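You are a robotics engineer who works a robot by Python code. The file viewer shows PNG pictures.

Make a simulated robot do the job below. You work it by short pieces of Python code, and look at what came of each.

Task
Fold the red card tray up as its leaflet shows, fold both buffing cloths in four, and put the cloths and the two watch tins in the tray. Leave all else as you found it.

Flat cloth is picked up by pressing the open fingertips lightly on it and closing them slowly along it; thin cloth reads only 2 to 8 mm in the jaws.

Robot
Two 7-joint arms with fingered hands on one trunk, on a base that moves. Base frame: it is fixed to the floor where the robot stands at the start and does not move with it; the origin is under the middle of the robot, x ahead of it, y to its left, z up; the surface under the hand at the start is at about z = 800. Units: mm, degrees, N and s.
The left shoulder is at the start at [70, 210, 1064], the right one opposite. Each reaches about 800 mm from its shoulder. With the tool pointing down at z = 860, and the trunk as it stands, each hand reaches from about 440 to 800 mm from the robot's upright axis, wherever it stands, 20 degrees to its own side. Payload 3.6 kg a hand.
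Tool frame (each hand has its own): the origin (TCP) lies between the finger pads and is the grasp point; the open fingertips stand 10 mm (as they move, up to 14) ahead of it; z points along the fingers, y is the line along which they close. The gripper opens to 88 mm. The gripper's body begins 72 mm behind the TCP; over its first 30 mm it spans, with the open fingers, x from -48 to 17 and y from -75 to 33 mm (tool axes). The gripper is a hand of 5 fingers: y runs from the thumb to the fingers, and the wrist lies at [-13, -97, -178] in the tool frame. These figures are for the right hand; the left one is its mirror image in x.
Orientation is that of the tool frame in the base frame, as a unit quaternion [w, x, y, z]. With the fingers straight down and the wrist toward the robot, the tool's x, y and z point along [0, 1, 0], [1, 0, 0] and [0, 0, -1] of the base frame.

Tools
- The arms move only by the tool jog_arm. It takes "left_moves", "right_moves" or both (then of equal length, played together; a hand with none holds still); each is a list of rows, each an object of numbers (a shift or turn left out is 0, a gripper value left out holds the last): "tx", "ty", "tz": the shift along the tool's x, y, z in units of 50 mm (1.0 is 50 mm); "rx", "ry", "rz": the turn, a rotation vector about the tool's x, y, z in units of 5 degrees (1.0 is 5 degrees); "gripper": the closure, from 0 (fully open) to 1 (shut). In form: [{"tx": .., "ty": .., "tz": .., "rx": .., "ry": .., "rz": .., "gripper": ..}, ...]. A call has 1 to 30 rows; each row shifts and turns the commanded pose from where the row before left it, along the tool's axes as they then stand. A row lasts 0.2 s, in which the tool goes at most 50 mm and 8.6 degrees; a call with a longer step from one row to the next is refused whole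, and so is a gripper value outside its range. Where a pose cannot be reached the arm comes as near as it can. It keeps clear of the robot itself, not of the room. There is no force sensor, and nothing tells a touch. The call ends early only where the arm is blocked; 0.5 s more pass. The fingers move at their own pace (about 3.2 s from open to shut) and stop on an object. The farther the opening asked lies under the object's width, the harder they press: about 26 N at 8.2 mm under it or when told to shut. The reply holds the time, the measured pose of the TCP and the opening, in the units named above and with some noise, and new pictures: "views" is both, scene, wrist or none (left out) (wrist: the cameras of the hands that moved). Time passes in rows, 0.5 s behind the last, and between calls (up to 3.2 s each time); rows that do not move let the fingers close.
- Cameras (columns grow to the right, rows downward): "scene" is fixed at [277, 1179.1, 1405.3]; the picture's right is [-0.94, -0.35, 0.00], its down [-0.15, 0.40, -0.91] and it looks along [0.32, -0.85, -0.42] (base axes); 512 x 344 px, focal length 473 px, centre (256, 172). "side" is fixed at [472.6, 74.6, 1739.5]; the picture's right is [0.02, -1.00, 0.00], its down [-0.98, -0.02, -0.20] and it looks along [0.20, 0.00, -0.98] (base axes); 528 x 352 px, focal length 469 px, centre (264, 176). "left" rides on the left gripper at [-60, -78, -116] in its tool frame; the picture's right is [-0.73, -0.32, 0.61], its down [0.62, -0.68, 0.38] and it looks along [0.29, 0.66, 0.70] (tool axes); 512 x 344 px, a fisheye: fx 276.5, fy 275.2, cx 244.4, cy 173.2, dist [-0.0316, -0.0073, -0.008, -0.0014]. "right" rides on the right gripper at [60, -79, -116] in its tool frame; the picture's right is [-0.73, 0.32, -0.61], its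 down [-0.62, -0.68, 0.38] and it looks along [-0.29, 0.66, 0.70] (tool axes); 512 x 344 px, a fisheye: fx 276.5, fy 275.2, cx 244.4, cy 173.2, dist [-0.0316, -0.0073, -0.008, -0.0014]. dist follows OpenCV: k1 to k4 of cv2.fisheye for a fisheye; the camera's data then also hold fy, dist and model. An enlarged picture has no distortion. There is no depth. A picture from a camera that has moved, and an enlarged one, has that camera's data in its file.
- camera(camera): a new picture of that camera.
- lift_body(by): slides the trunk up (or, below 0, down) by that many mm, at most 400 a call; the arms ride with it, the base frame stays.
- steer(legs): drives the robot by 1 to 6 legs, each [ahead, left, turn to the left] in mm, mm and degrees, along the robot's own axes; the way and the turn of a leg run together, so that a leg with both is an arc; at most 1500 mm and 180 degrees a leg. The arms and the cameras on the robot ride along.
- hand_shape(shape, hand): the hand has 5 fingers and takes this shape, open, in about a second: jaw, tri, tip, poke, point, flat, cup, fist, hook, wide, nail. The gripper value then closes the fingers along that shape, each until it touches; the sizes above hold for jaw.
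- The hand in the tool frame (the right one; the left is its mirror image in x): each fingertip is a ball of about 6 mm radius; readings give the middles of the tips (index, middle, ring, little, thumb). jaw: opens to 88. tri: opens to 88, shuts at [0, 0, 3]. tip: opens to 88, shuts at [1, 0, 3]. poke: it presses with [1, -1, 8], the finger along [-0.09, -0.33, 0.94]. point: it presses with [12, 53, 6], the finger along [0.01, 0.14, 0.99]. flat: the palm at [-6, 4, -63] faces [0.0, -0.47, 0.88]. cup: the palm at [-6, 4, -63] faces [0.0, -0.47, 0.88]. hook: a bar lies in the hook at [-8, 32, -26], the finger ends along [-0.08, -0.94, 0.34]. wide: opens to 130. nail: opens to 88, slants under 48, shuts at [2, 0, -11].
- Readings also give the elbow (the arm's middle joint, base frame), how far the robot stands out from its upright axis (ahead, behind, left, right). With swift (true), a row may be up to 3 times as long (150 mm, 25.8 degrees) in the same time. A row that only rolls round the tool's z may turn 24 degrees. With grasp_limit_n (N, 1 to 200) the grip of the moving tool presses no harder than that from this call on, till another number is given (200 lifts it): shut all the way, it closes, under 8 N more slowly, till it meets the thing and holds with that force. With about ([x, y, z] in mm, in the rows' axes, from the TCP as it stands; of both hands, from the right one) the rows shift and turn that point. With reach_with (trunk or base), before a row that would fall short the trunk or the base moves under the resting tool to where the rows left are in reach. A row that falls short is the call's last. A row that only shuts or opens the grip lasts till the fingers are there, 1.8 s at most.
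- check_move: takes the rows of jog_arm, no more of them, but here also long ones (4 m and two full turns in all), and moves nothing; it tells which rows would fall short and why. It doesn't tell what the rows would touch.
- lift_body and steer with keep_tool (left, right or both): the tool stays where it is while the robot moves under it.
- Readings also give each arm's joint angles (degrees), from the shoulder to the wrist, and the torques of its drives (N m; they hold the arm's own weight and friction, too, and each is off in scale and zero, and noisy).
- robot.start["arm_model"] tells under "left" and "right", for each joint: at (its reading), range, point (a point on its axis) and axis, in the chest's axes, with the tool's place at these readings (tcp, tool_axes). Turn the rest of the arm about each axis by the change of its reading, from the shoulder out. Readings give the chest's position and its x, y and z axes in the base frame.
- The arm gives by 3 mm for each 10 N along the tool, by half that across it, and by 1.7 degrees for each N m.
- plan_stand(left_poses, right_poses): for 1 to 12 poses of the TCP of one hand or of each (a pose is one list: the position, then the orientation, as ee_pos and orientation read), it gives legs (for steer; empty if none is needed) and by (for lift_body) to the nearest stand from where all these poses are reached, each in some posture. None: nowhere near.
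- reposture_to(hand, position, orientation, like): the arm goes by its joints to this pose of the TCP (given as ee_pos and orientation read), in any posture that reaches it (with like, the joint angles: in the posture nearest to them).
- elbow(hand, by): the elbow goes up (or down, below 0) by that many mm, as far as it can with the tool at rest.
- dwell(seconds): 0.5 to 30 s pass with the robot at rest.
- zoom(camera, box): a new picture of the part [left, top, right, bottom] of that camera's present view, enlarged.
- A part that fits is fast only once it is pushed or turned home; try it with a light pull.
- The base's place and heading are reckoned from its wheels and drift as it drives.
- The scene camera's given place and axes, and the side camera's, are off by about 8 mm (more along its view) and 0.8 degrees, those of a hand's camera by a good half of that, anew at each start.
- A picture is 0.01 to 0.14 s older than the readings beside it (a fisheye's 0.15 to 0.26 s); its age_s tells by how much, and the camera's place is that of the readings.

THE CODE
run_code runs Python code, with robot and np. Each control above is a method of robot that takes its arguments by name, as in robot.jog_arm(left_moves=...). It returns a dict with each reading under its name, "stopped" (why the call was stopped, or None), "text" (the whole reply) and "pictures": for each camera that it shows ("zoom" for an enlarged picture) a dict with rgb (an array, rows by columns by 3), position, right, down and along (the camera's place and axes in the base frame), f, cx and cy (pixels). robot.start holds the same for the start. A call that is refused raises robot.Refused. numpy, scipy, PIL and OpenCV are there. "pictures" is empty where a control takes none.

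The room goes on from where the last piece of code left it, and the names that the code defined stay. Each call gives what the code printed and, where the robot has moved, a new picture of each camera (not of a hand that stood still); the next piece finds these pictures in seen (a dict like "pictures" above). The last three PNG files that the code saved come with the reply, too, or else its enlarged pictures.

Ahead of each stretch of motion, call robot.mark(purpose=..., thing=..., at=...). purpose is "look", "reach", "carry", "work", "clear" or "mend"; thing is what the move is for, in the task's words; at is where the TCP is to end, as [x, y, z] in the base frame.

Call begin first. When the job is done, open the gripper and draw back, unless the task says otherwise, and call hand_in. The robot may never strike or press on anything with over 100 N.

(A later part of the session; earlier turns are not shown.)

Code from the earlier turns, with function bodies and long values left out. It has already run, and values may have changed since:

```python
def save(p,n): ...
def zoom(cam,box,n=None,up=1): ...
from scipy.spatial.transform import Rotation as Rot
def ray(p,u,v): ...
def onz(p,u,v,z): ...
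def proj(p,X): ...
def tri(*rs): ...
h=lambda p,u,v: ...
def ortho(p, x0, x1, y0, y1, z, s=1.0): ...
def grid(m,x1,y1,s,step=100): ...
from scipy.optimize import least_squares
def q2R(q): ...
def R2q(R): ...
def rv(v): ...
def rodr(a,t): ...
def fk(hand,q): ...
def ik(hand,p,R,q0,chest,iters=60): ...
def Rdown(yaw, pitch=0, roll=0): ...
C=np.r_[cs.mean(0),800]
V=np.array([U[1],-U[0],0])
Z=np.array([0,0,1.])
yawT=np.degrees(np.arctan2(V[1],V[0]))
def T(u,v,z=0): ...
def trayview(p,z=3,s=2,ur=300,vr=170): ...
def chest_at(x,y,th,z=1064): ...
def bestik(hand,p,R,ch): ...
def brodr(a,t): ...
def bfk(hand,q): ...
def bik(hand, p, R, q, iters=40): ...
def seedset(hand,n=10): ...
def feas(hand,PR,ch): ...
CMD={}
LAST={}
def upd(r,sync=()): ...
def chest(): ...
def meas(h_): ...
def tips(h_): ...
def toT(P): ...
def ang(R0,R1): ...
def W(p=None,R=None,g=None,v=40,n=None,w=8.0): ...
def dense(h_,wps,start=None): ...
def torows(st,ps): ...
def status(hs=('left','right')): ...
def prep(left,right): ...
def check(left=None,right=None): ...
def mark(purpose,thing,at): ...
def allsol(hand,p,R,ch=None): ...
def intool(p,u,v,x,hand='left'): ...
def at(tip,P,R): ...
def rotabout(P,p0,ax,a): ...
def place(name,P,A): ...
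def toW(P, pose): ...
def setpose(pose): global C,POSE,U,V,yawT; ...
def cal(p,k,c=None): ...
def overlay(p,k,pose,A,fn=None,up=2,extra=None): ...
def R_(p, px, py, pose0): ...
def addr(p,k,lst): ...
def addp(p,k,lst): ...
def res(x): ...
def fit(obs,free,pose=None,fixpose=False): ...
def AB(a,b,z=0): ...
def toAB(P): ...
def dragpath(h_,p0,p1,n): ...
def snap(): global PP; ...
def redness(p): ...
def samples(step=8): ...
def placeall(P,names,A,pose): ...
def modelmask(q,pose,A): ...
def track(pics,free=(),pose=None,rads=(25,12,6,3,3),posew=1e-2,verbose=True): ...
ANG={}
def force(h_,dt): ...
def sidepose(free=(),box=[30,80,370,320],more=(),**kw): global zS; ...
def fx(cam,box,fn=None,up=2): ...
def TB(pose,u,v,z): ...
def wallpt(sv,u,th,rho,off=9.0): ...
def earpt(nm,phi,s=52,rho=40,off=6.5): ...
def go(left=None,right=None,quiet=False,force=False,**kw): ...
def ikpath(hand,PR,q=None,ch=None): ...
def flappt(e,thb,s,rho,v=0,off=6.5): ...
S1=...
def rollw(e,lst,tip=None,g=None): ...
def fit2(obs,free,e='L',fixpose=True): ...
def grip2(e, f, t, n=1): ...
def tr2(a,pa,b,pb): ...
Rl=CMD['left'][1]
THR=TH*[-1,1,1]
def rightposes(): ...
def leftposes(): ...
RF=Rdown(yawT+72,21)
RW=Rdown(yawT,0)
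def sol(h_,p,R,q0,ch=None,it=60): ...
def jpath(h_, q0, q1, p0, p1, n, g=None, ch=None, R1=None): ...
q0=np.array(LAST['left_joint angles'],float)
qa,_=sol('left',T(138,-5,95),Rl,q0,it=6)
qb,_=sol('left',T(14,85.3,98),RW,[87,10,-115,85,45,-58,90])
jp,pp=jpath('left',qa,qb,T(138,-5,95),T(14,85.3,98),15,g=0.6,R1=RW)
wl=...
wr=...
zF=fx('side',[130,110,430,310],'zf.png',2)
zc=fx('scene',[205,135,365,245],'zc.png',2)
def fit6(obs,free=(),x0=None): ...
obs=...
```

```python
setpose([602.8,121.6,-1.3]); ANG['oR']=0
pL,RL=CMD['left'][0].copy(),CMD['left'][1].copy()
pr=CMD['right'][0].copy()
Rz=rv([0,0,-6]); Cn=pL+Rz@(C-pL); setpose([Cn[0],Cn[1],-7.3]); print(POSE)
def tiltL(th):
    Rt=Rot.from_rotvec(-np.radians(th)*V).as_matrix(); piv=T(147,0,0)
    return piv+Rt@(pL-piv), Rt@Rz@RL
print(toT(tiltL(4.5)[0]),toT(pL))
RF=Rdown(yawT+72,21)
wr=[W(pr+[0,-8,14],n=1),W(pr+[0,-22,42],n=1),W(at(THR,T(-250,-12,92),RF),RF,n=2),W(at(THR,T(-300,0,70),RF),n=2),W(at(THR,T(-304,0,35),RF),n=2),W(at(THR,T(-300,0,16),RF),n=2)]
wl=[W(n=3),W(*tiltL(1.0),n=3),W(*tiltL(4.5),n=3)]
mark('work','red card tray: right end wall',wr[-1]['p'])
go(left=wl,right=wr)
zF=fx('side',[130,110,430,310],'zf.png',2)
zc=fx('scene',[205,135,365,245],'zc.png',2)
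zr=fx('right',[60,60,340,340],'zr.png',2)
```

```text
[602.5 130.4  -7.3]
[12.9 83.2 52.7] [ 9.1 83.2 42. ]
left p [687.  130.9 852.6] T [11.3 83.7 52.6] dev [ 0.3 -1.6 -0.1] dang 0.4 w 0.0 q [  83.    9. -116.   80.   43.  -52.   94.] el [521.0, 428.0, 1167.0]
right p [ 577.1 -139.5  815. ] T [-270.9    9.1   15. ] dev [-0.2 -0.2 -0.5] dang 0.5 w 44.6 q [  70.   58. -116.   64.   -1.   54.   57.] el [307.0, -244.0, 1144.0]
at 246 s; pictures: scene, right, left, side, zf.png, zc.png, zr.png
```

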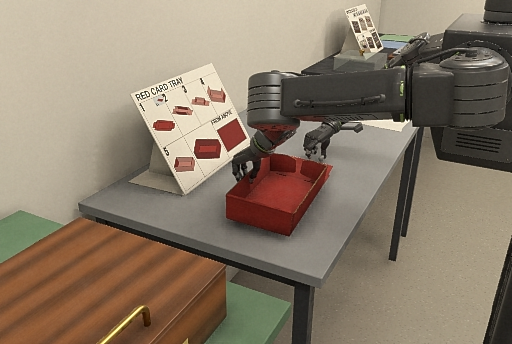

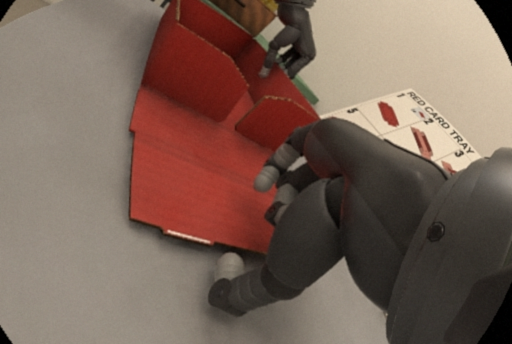

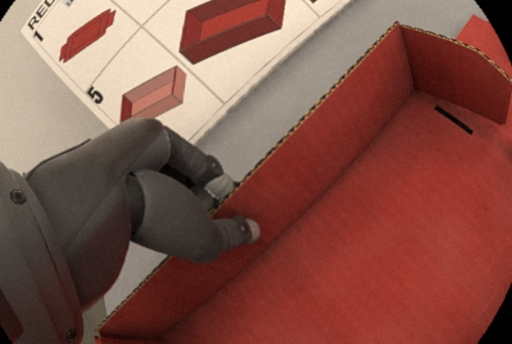

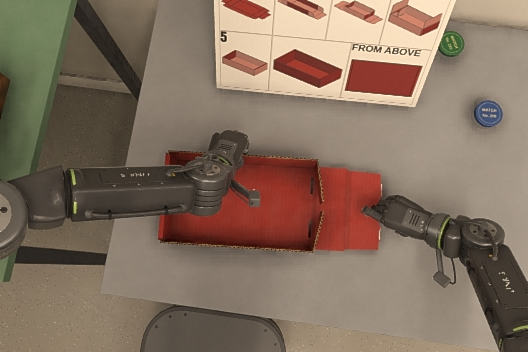

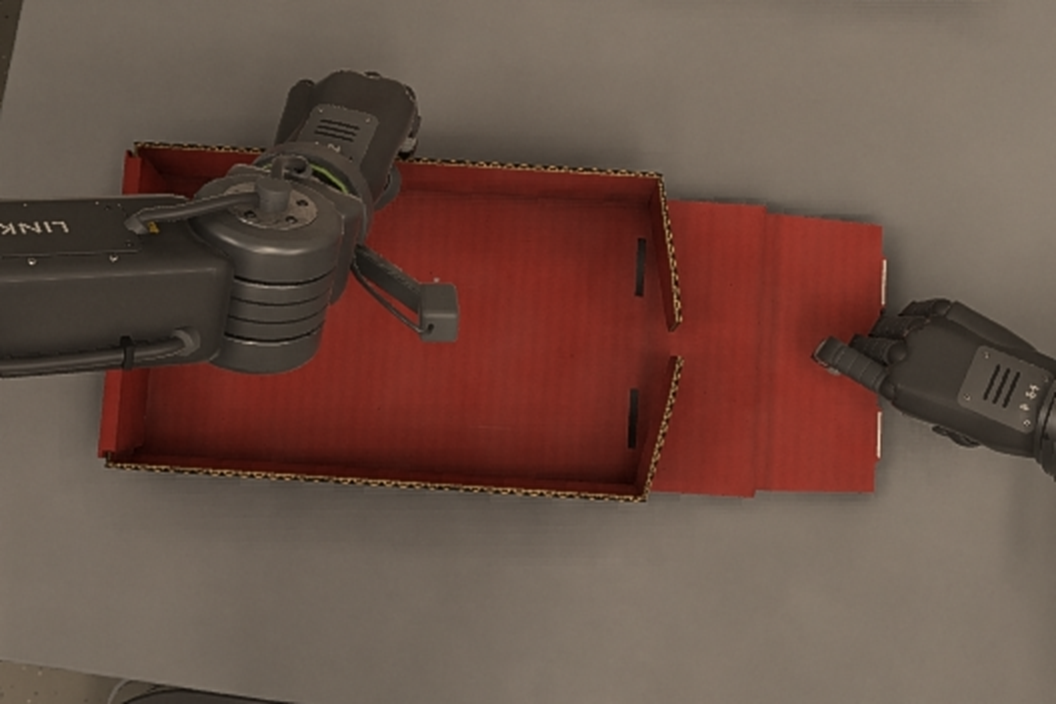

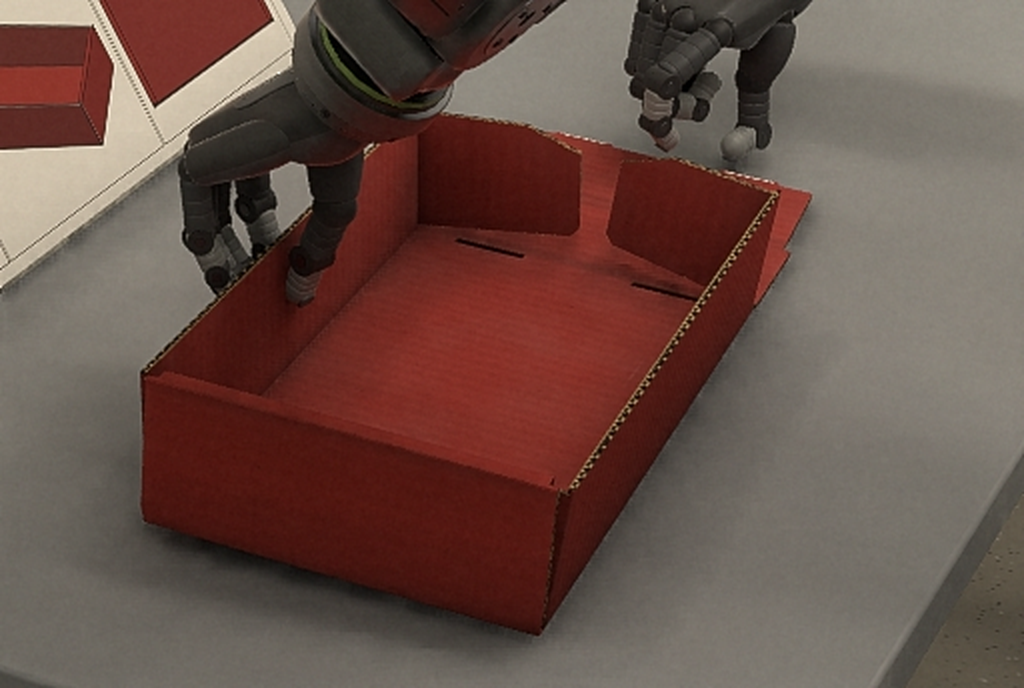

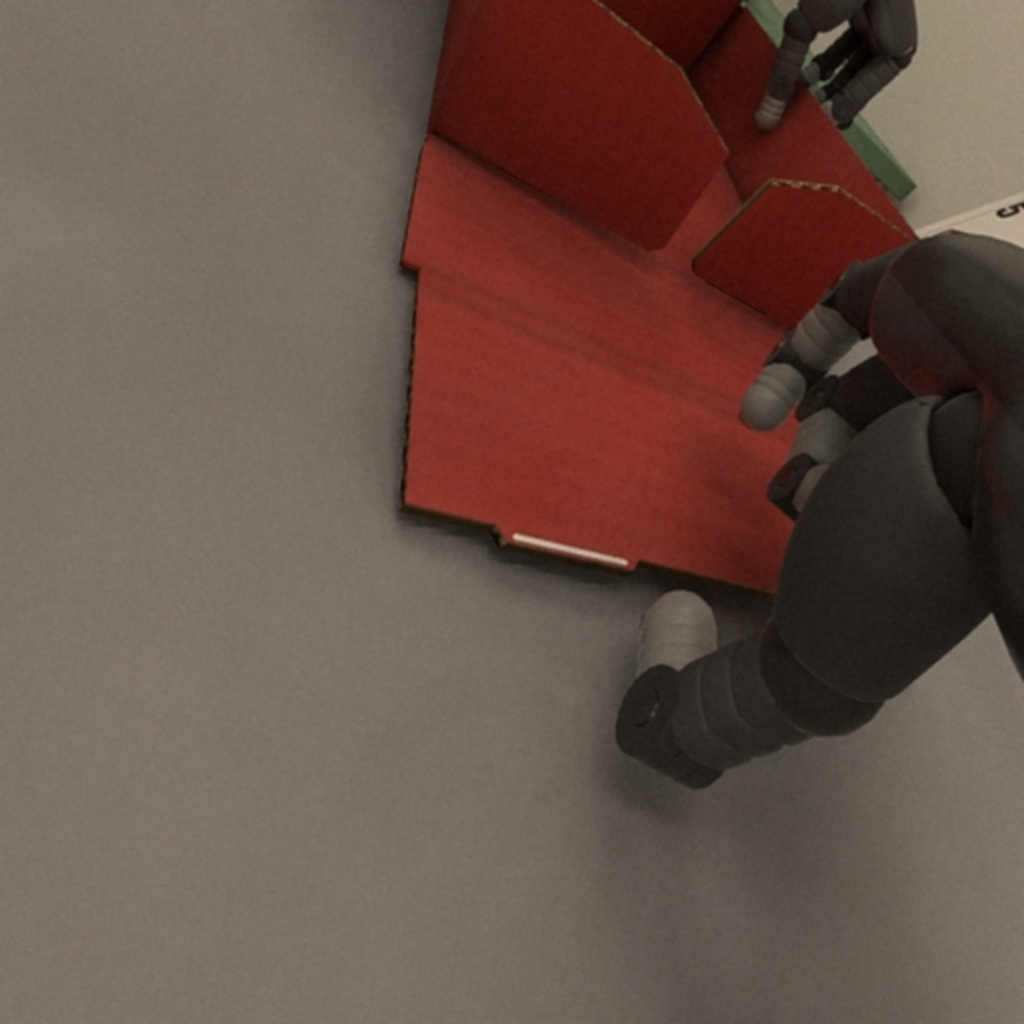

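```python
obs=[(zF,'side','wF',(142.5,143.5,1.5),(136,146)),(zF,'side','wF',(-142.5,143.5,1.5),(661,176)),(zF,'side','wN',(142.5,-143.5,1.5),(107,464)),(zF,'side','wN',(-142.5,-143.5,1.5),(644,498)),
(zF,'side','iR',(-275.5,75.3,3),(882,226)),(zF,'side','iR',(-275.5,-75.3,3),(874,491)),(zF,'side','oR',(-208,82.5,3),(766,206)),(zF,'side','oR',(-208,-82.5,3),(753,497)),
(zF,'side','eRF',(-219,125.5,1.5),(677,320)),(zF,'side','eRN',(-219,-125.5,1.5),(680,362)),
(zc,'scene','wN',(142.5,-143.5,1.5),(564,492)),(zc,'scene','wN',(-142.5,-143.5,1.5),(777,194)),(zc,'scene','wF',(142.5,143.5,1.5),(144,372)),(zc,'scene','floor',(146,-82.5,0),(541,633)),(zc,'scene','floor',(146,82.5,0),(145,521)),(zc,'scene','iR',(-275.5,-75.3,3),(812,193)),(zc,'scene','oR',(-208,-82.5,3),(790,252)),
(zc,'scene','floor',(-139,60,3),(457,240)),(zc,'scene','floor',(-139,26.5,3),(523,256)),(zc,'scene','floor',(-139,-26.5,3),(633,285)),
(zr,'right','iR',(-275.5,-75.3,3),(405,505)),(zr,'right','oR',(-208,-82.5,3),(403,263)),(zr,'right','iR',(-275.5,-28,3),(638,561)),(zr,'right','eRN',(-219,-125.5,0),(728,152)),(zr,'right','eRF',(-219,125.5,1.5),(772,181))]
x6,PW=fit6(obs,['wF','wN','oR','eRF','eRN'])
for v_ in(-75,0,20,40,75): print(v_,toT(PW('iR',(-275.5,v_,0))).round(1))
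print([toT(t).round(1) for t in tips('right')]);print([toT(t).round(1) for t in tips('left')])
```

```text
x,y,yaw,z,rot(v),rot(u) [605.6 126.3  -2.2   5.5  -0.4  -4.2] {'wF': 87.2, 'wN': 87.4, 'oR': -0.2, 'eRF': 81.0, 'eRN': 79.3} res [1.2 0.7 0.4 1.2 0.3 0.4 0.6 0.1 1.9 3.6 2.  1.5 0.3 3.1 1.4 2.  1.4 0.2 1.  0.1 1.5 2.2 1.4 2.7 0.2]
corner z [10.4 -1.5 12.5  0.7  7.6]
-75 [-284.7  -46.4    1.6]
0 [-278.    28.1    7.1]
20 [-276.2   48.     8.5]
40 [-274.4   67.9   10. ]
75 [-271.3  102.6   12.5]
[array([-250.1,   16.4,   35.2]), array([-289.3,   10.7,   51.7]), array([-298.8,   22.5,   56.9]), array([-304.4,   30.4,   60. ]), array([-300.2,   -0.3,   15. ])]
[array([ 5.3, 88.8, 50.1]), array([20.6, 87.7, 50.1]), array([34.3, 88.1, 50.9]), array([46.9, 88. , 60.7]), array([11.1, 78.5, 50.6])]
at 246 s; pictures: none, as the robot has not moved
```

```python
setpose([x6[0]+1.5,x6[1],-2.2])
print('flap tip at v=40',toT(PW('iR',(-275.5,40,0))).round(1))
RF=Rdown(yawT+72,21)
pl1=CMD['left'][0]+11*Z-4*V
wr=[W(at(THR,T(-296,15,12),RF),RF,n=2),W(at(THR,T(-290,36,10),RF),n=2),W(at(THR,T(-266,38,10),RF),n=3)]
wl=[W(pl1,n=3)]
mark('work','red card tray: right end wall',wr[-1]['p'])
go(left=wl,right=wr)
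print([toT(t).round(1) for t in tips('right')])
zc=fx('scene',[205,135,365,245],'zc.png',2)
zr=fx('right',[60,60,340,340],'zr.png',2)
```

```text
flap tip at v=40 [-275.5   38.5   10. ]
left p [682.9 130.7 863.5] T [ 7.3 75.6 63.5] dev [ 0.2 -2.  -0.2] dang 0.4 w 0.0 q [  84.   10. -115.   83.   44.  -53.   94.] el [522.0, 431.0, 1173.0]
right p [ 645.4 -112.   808.9] T [-236.7   47.5    8.9] dev [ 0.2  0.  -0.6] dang 0.3 w 45.0 q [  67.   40. -114.   38.   -1.   66.   60.] el [375.0, -181.0, 1110.0]
[array([-215.9,   54.8,   29.1]), array([-255.1,   48.9,   45.6]), array([-264.7,   60.7,   50.8]), array([-270.3,   68.5,   54. ]), array([-265.9,   38. ,    8.9])]
at 249 s; pictures: scene, right, left, side, zc.png, zr.png
```

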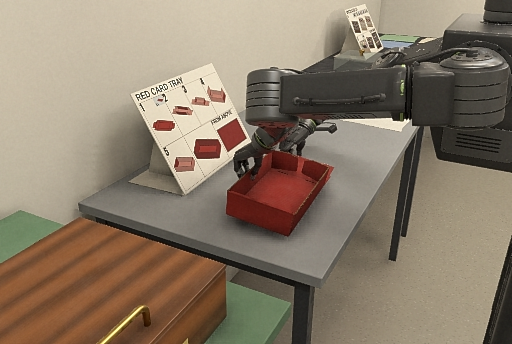

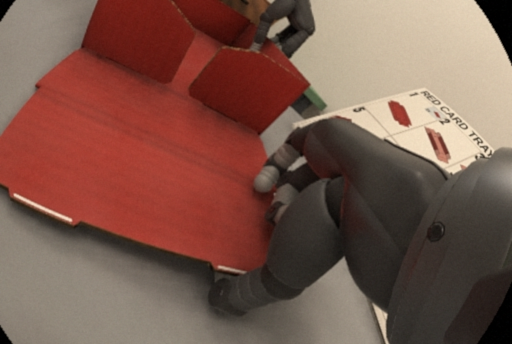

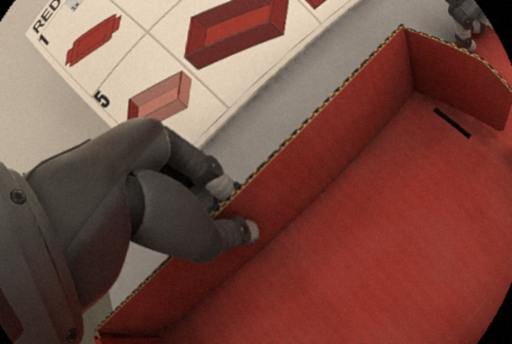

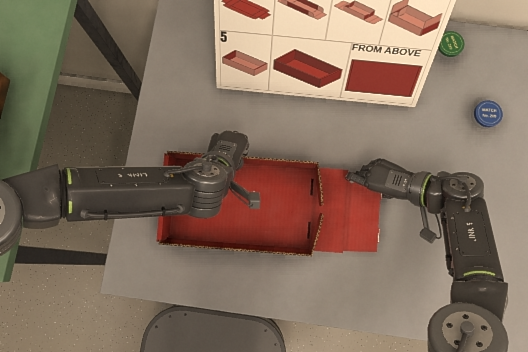

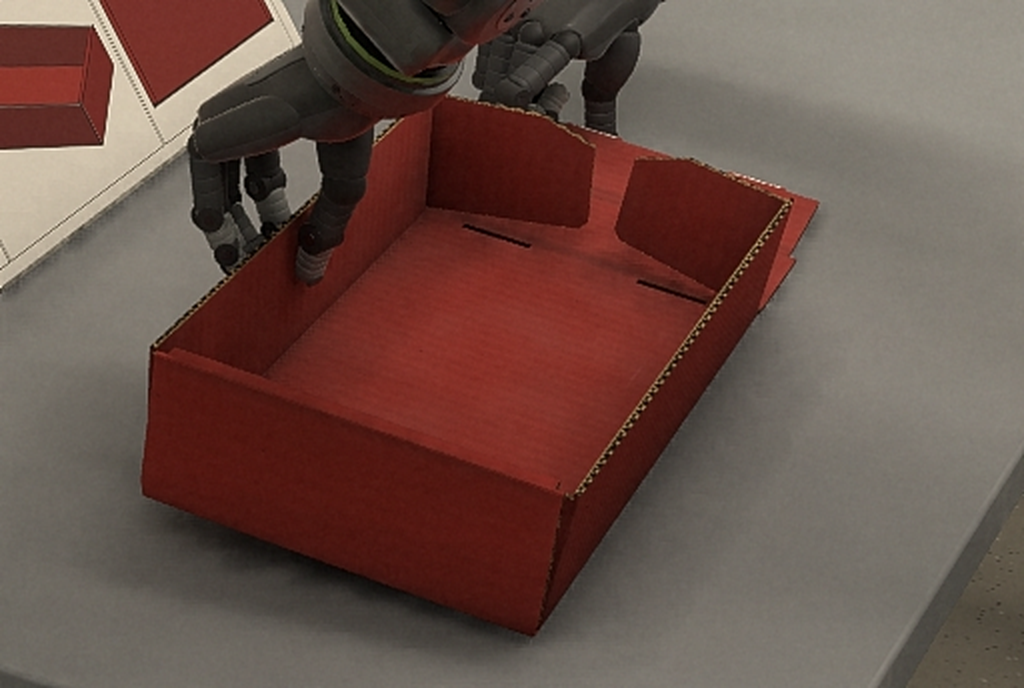

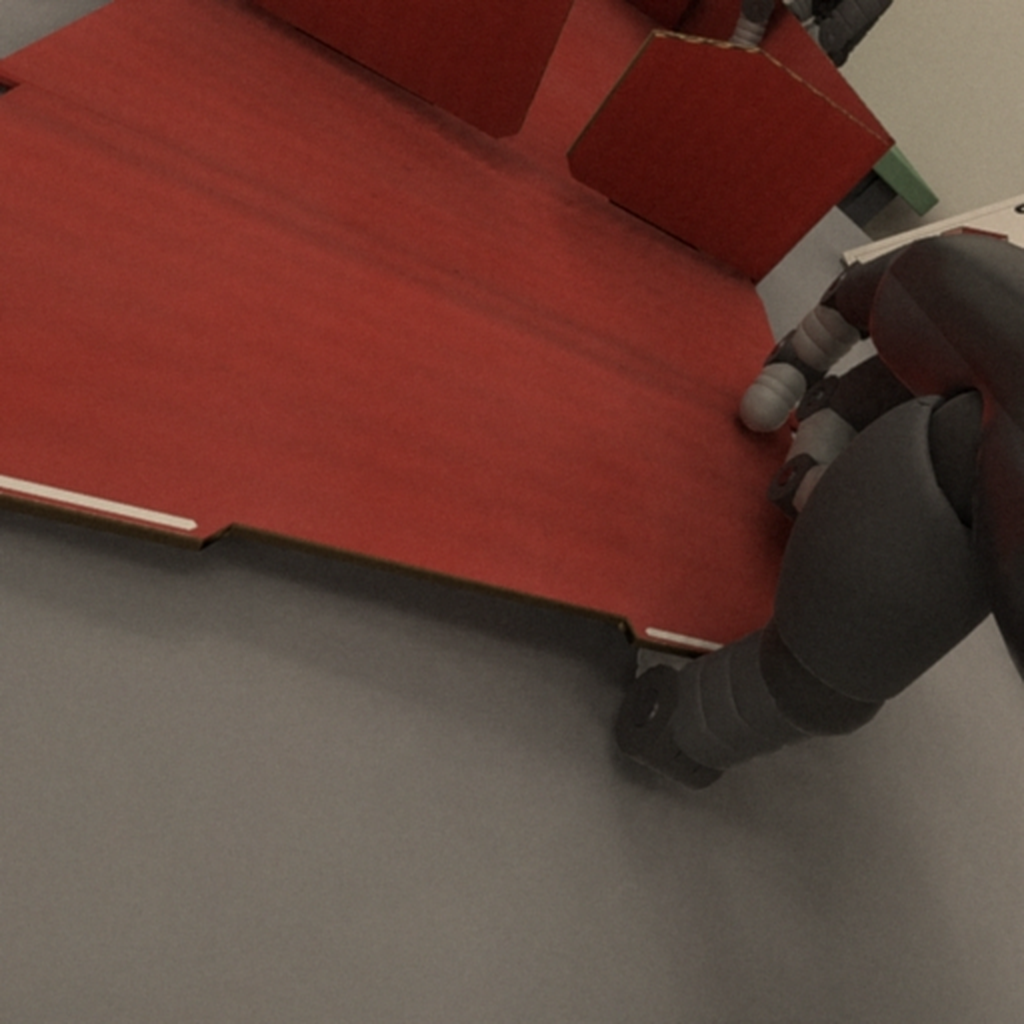

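```python
RH=Rdown(yawT-22,0.6)
p1=CMD['left'][0]-19*Z+6*V
wl=[W(p1,n=2),W(g=0.72,n=3),W(p1+50*Z,g=0.55,n=2),W(T(35,45,104),Rdown(yawT-16,0.6),g=0.35,n=2),W(T(52,0,85),RH,g=0.15,n=2),W(T(52,-3,25),RH,g=0.0,n=3),W(T(52,-3,7),n=2)]
mark('reach','red card tray: hold the floor',wl[-1]['p'])
go(left=wl,grasp_limit_n=200)
print([toT(t).round(1) for t in tips('left')])
zF=fx('side',[130,110,430,310],'zf.png',2)
zc=fx('scene',[205,135,365,245],'zc.png',2)
zr=fx('right',[0,0,344,344],'zr.png',2)
```

```text
left p [606.7 176.5 810.8] T [50.1 -2.3 10.8] dev [ 0.6 -1.9  3.8] dang 0.9 w 80.0 q [  80.   17. -122.   99.   26.  -55.   99.] el [516.0, 473.0, 1150.0]
[array([26. , 40.1,  9.4]), array([39.3, 47.5,  9.2]), array([51.9, 52.5, 10.7]), array([65.9, 54.9, 27.7]), array([ 70. , -48.7,   8.9])]
at 255 s; pictures: scene, left, side, zf.png, zc.png, zr.png
```

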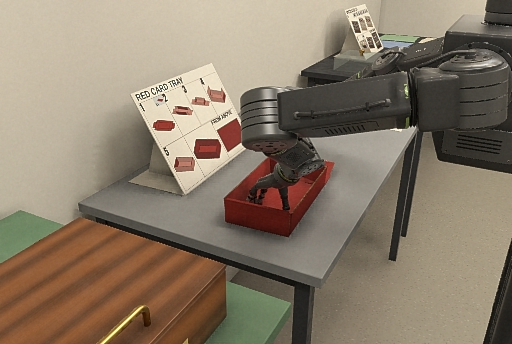

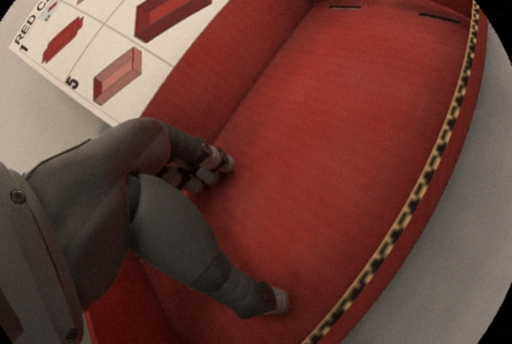

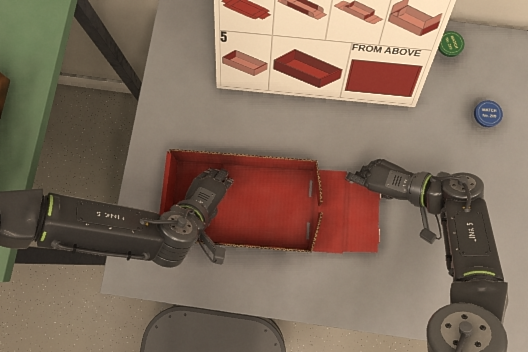

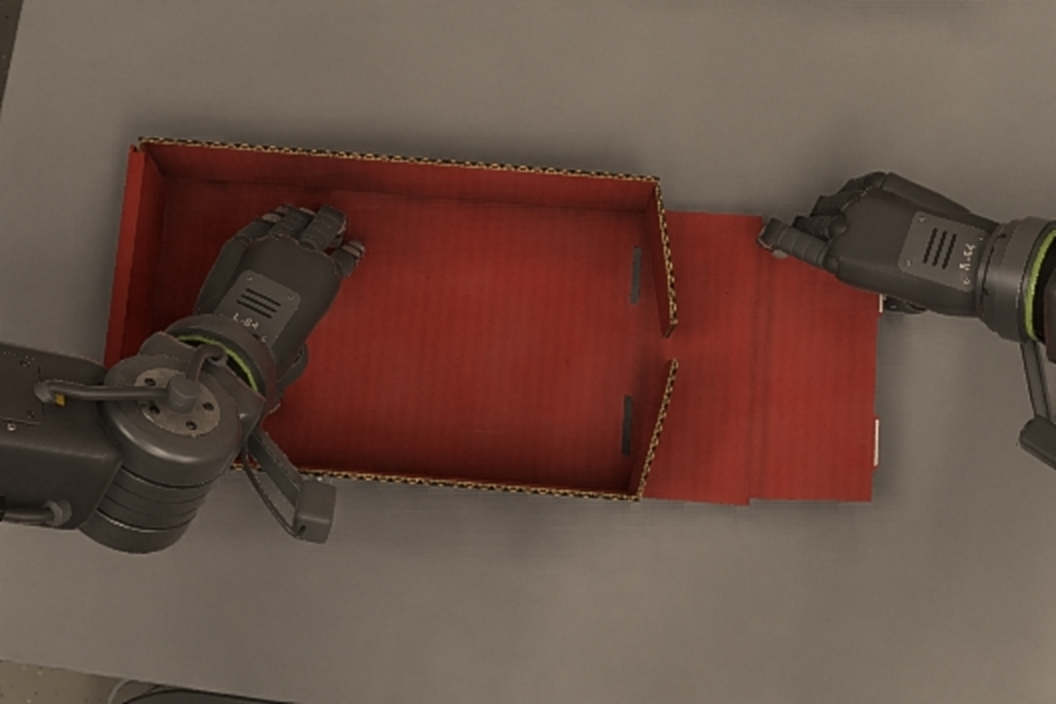

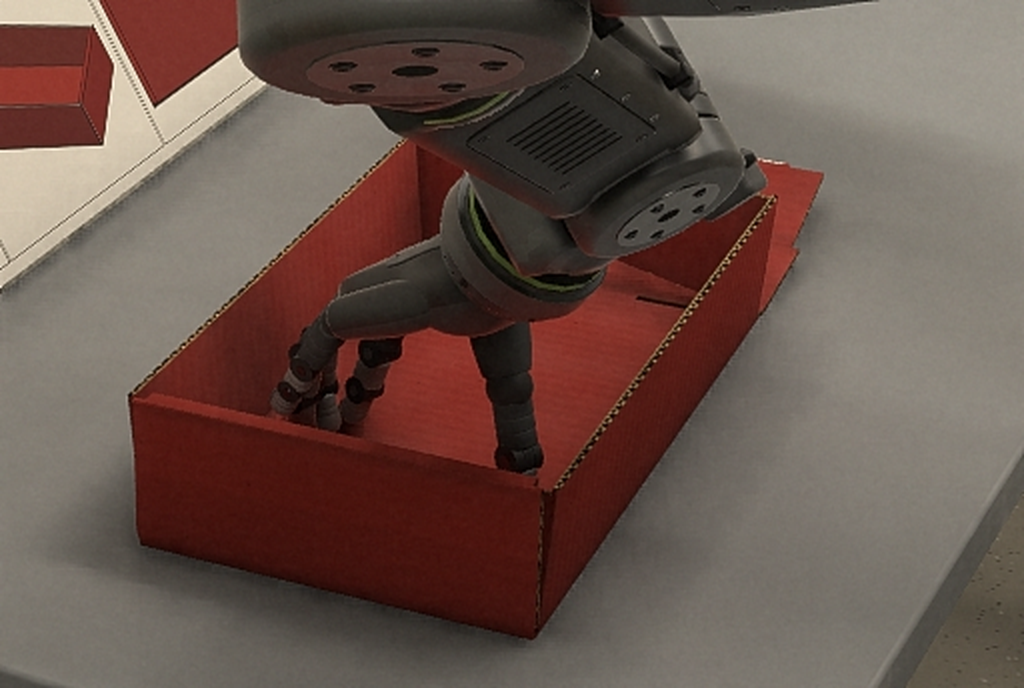

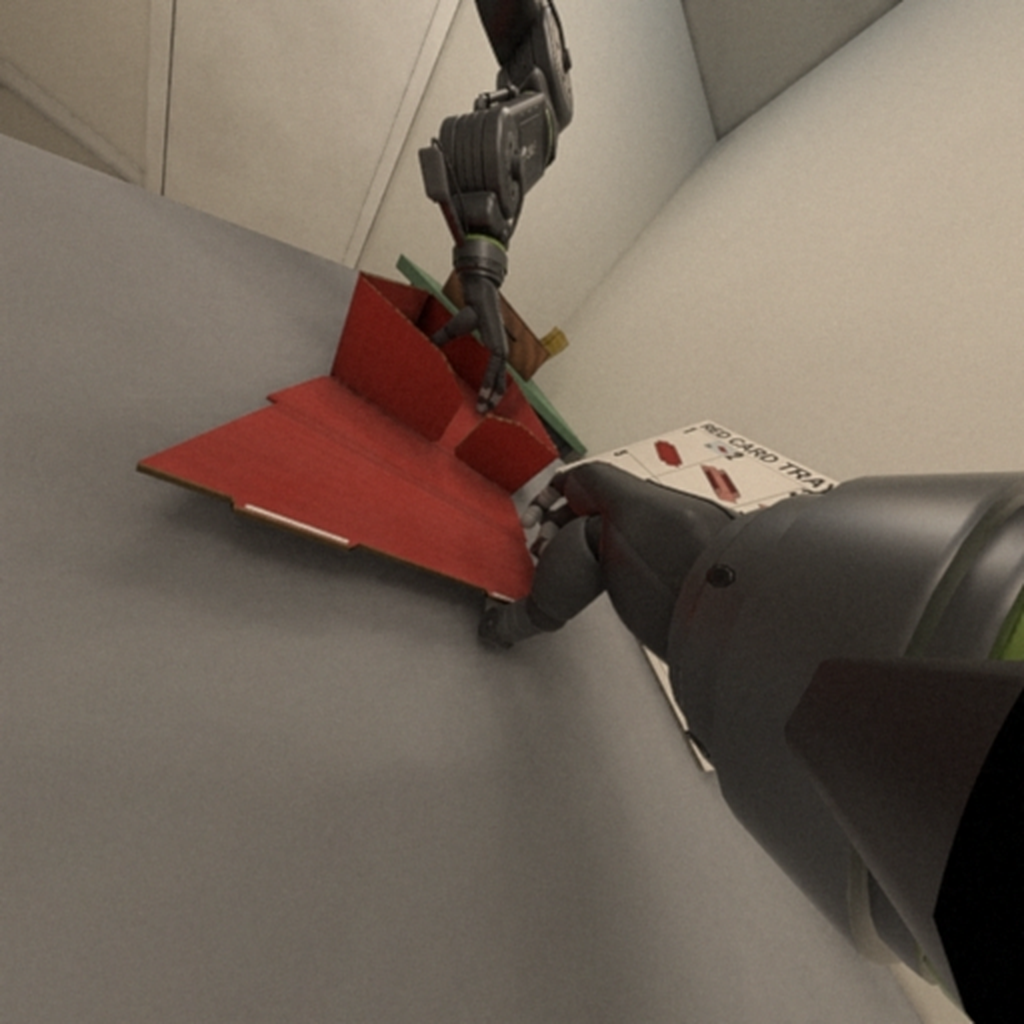

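```python
ANG.update(oR=6,wF=87,wN=87)
obs=[(zF,'side','wF',(142.5,143.5,1.5),(140,140)),(zF,'side','wF',(-142.5,143.5,1.5),(657,180)),(zF,'side','wN',(-142.5,-143.5,1.5),(637,497)),
(zF,'side','iR',(-275.5,-75.3,3),(871,501)),(zF,'side','oR',(-208,-82.5,3),(748,505)),
(zF,'side','floor',(-139,60,3),(638,247)),(zF,'side','floor',(-139,26.5,3),(634,304)),(zF,'side','floor',(-139,-26.5,3),(629,396)),(zF,'side','floor',(-139,-60,3),(625,455)),
(zc,'scene','wN',(142.5,-143.5,1.5),(552,490)),(zc,'scene','wN',(-142.5,-143.5,1.5),(774,198)),(zc,'scene','floor',(146,-82.5,0),(536,637)),(zc,'scene','floor',(146,82.5,0),(141,543)),(zc,'scene','iR',(-275.5,-75.3,3),(823,173))]
fit(obs,['wF','wN','oR'])
print([toT(t).round(1) for t in tips('right')])
vv=[37,36,34,32,30,28,26,24,22,20,18,16]
S1R=[W(at(THR,flappt('R',a_,b_,c_,v=v_),Rdown(yawT+72,min(d_,21))),Rdown(yawT+72,min(d_,21)),n=1) for (a_,b_,c_,d_),v_ in zip(S1,vv)]
print([toT(flappt('R',a_,b_,c_)).round().tolist() for a_,b_,c_,d_ in S1])
check(right=S1R[1:])
mark('work','red card tray: right end wall',S1R[-1]['p'])
go(right=S1R[1:7])
zF=fx('side',[200,110,430,290],'zf.png',2)
zc=fx('scene',[245,125,365,225],'zc.png',2)
zl=fx('left',[250,0,512,200],'zl.png',2)
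```

```text
pose [604.  129.   -3.1] {'wF': 87.6, 'wN': 87.7, 'oR': 7.7} res [0.7 0.7 1.3 0.3 0.7 0.1 0.2 0.2 0.1 0.8 1.7 2.2 1.5 0.9]
[array([-217.4,   60.4,   29.5]), array([-256.7,   55.1,   46. ]), array([-266.1,   67. ,   51.3]), array([-271.6,   74.9,   54.4]), array([-268. ,   43.8,    8.9])]
[[-268.0, 0.0, -6.0], [-268.0, -0.0, 11.0], [-263.0, -0.0, 37.0], [-252.0, 0.0, 61.0], [-235.0, 0.0, 81.0], [-214.0, -0.0, 96.0], [-192.0, 0.0, 104.0], [-169.0, 0.0, 109.0], [-147.0, -0.0, 109.0], [-128.0, -0.0, 106.0], [-113.0, -0.0, 102.0], [-102.0, -0.0, 96.0]]
11 rows; every row is in reach
right fingertips at the last pose, as now bent (base frame): [[635.0, 79.0, 895.0], [630.0, 48.0, 924.0], [642.0, 40.0, 931.0], [650.0, 36.0, 936.0], [613.0, 26.0, 896.0]]
right p [629.9 -35.4 899.1] T [-162.8   34.7   99.1] dev [-0.5  0.1  0.5] dang 0.4 w 44.3 q [  94.   51. -127.   82.  -19.   38.   87.] el [355.0, -224.0, 1213.0]
at 260 s; pictures: scene, right, side, zf.png, zc.png, zl.png
```

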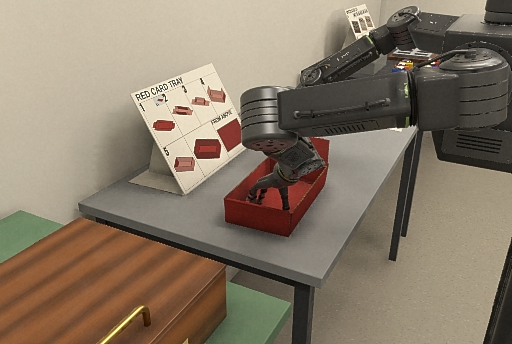

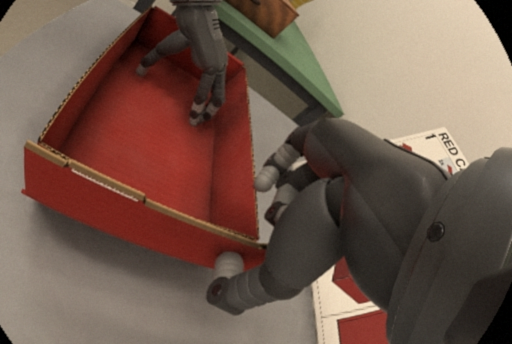

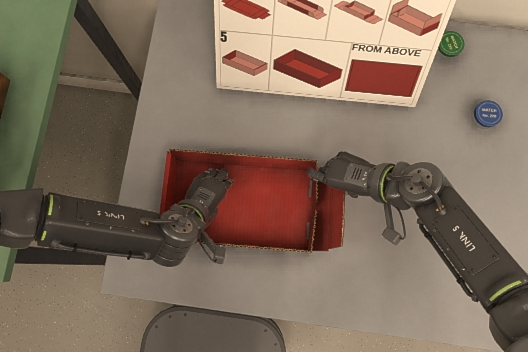

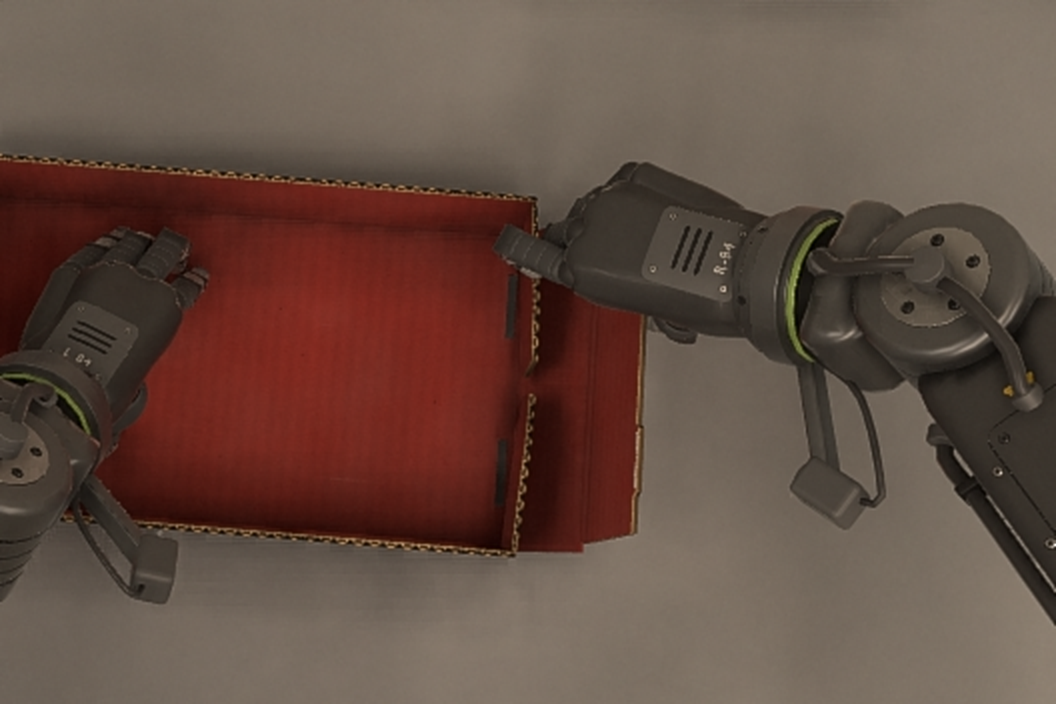

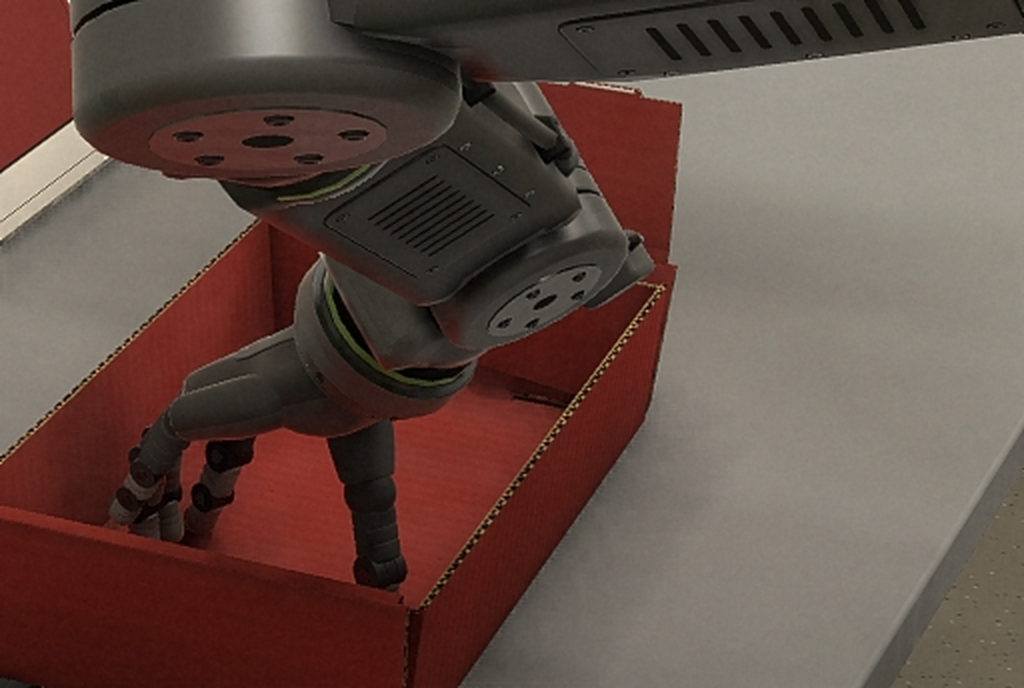

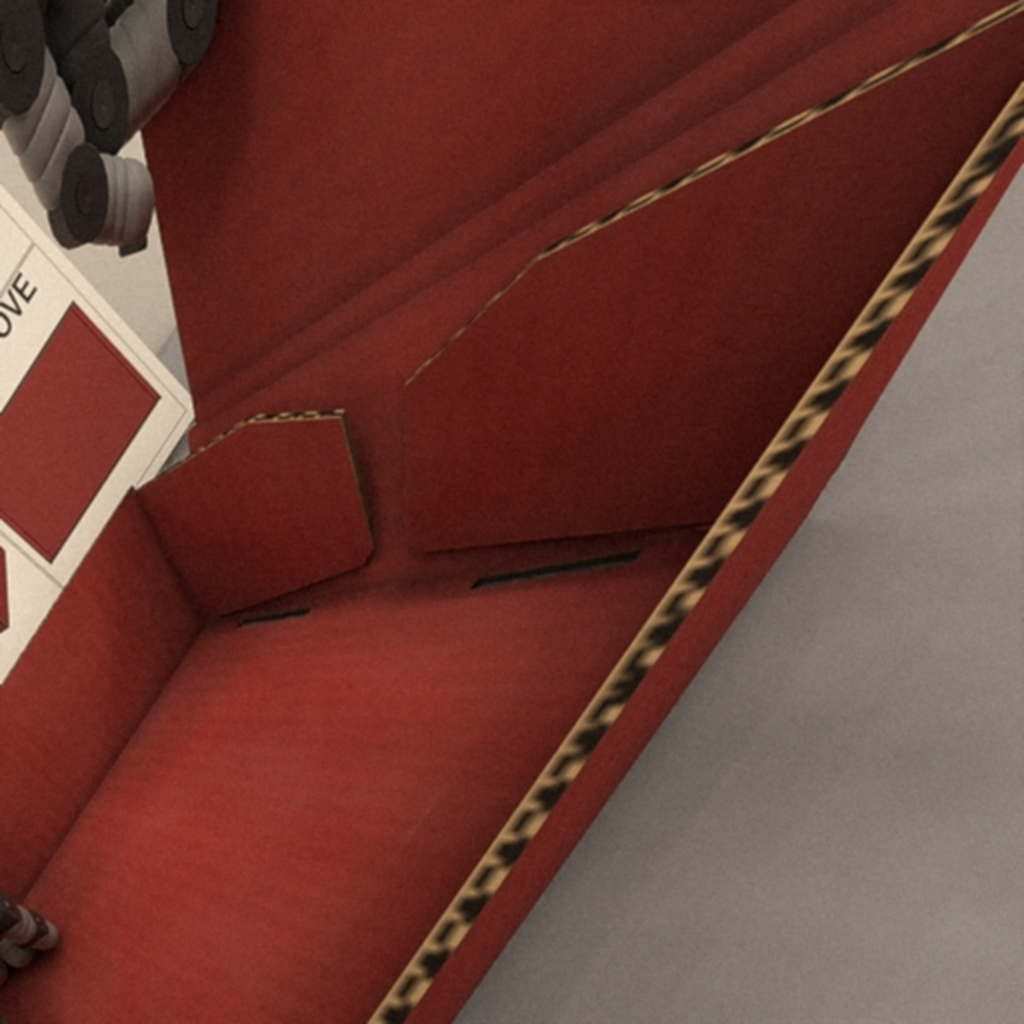

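```python
mark('work','red card tray: right end wall',S1R[-1]['p'])
go(right=S1R[7:])
zF=fx('side',[200,110,430,290],'zf.png',2)
zl=fx('left',[250,0,512,200],'zl.png',2)
zr=fx('right',[0,60,300,344],'zr.png',2)
```

```text
right p [623.3  53.7 886.3] T [-74.2  23.3  86.3] dev [-1.3  0.3  1.4] dang 0.3 w 43.7 q [ 100.   37. -134.   91.  -39.   24.  118.] el [406.0, -174.0, 1241.0]
at 264 s; pictures: scene, right, side, zf.png, zl.png, zr.png
```

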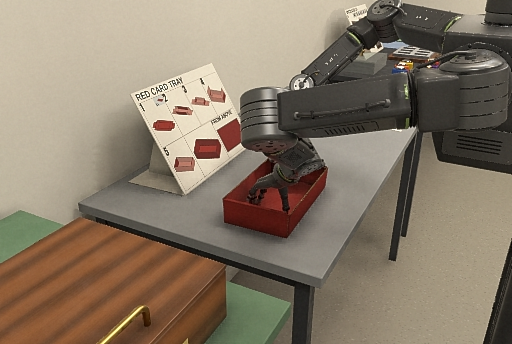

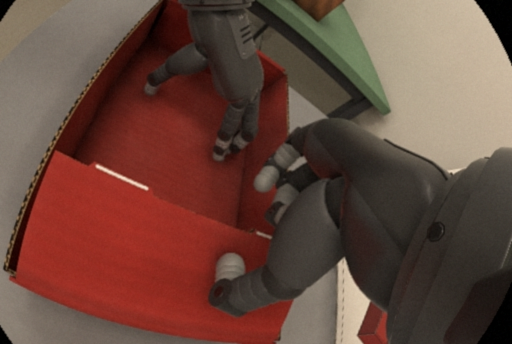

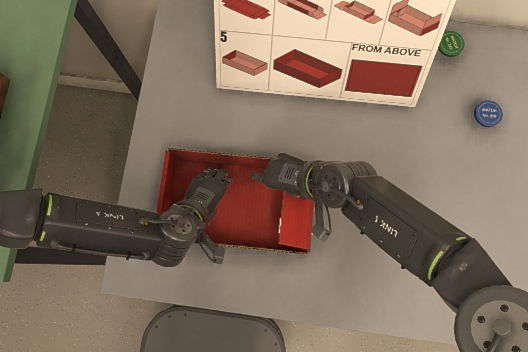

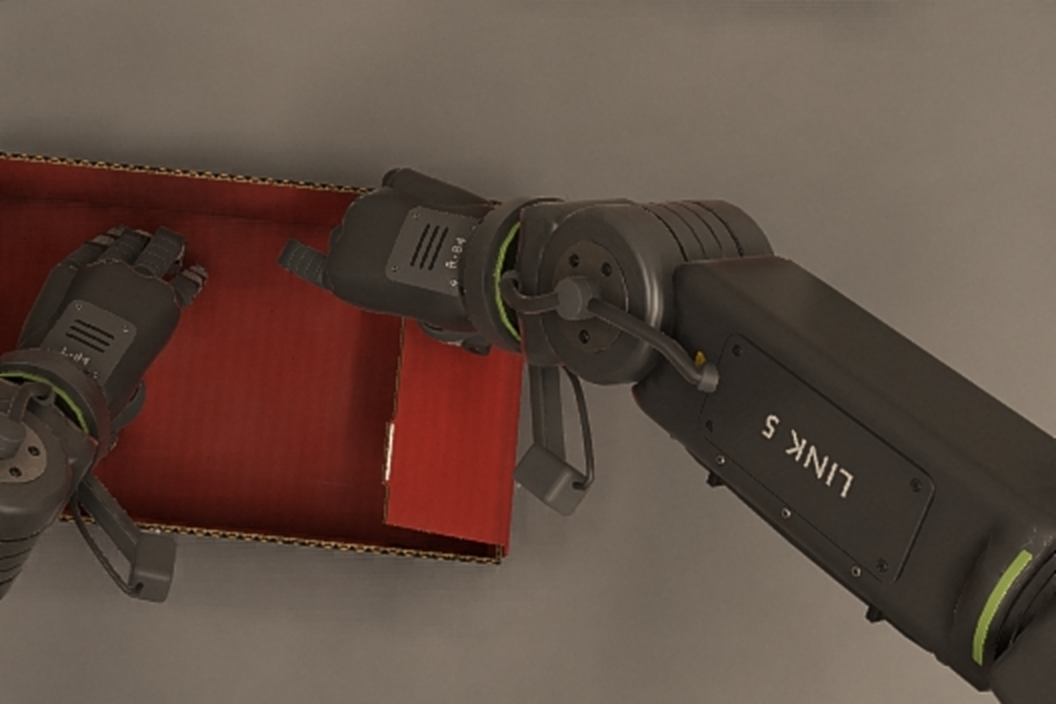

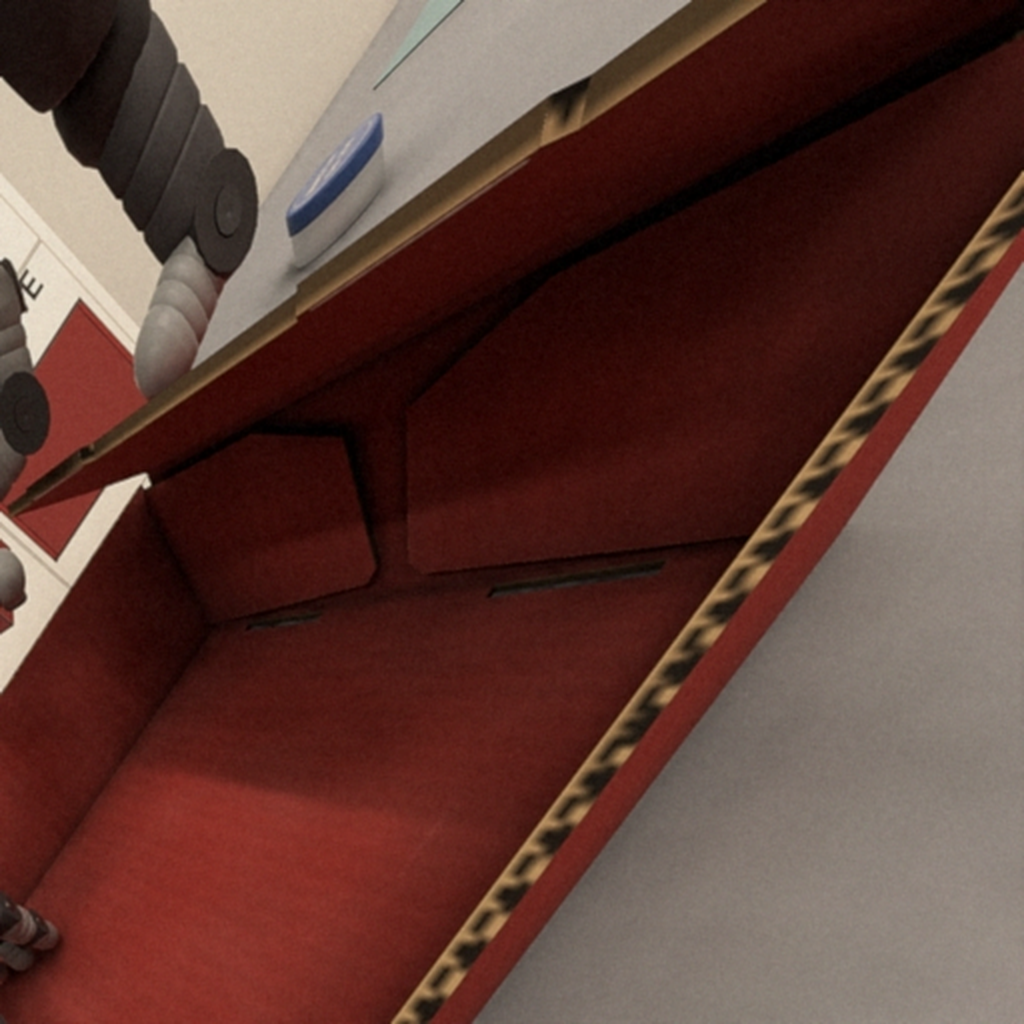

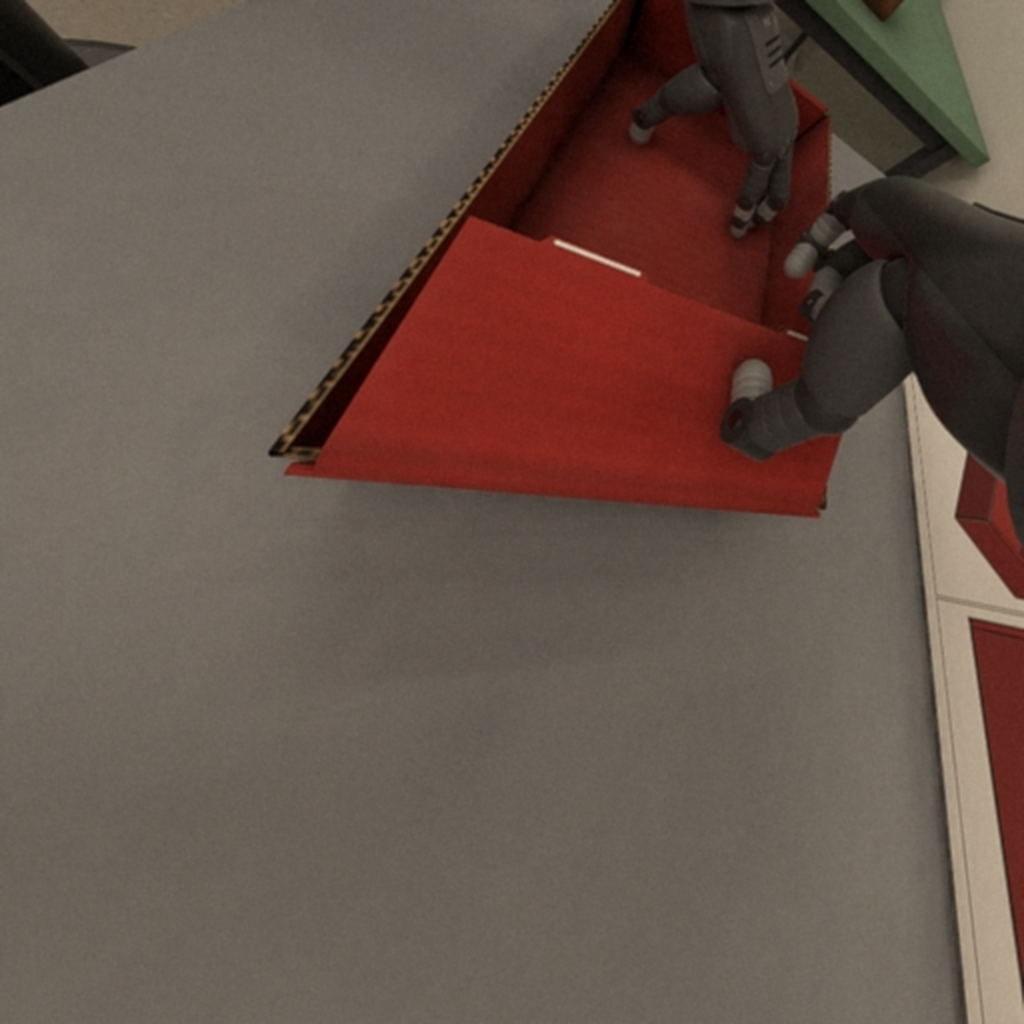

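```python
setpose([603.5,133.5,-4.6])
R_r=Rdown(yawT+74,0)
wr=[W(at(THR,flappt('R',a_,b_,c_,v=v_),R_r),R_r,n=1) for a_,b_,c_,v_ in[(86,48,46,14),(74,34,47,12),(60,22,49,10),(44,12,52,8)]]
RP=Rdown(yawT+90,10)
wr+=[W(T(-218,6,128),Rdown(yawT+81,4),n=1),W(T(-272,-9,148),RP,n=2)]
mark('reach','red card tray: right inner wall',T(-285,-9,120))
go(right=wr,quiet=True)
upd(robot.hand_shape(shape='jaw',hand='right')); CMD['right'][2]=0.
zF=fx('side',[200,110,430,290],'zf.png',2)
zl=fx('left',[250,0,512,200],'zl.png',2)
zc=fx('scene',[245,125,365,225],'zc.png',2)
```

```text
at 270 s; pictures: scene, right, side, zf.png, zl.png, zc.png
```

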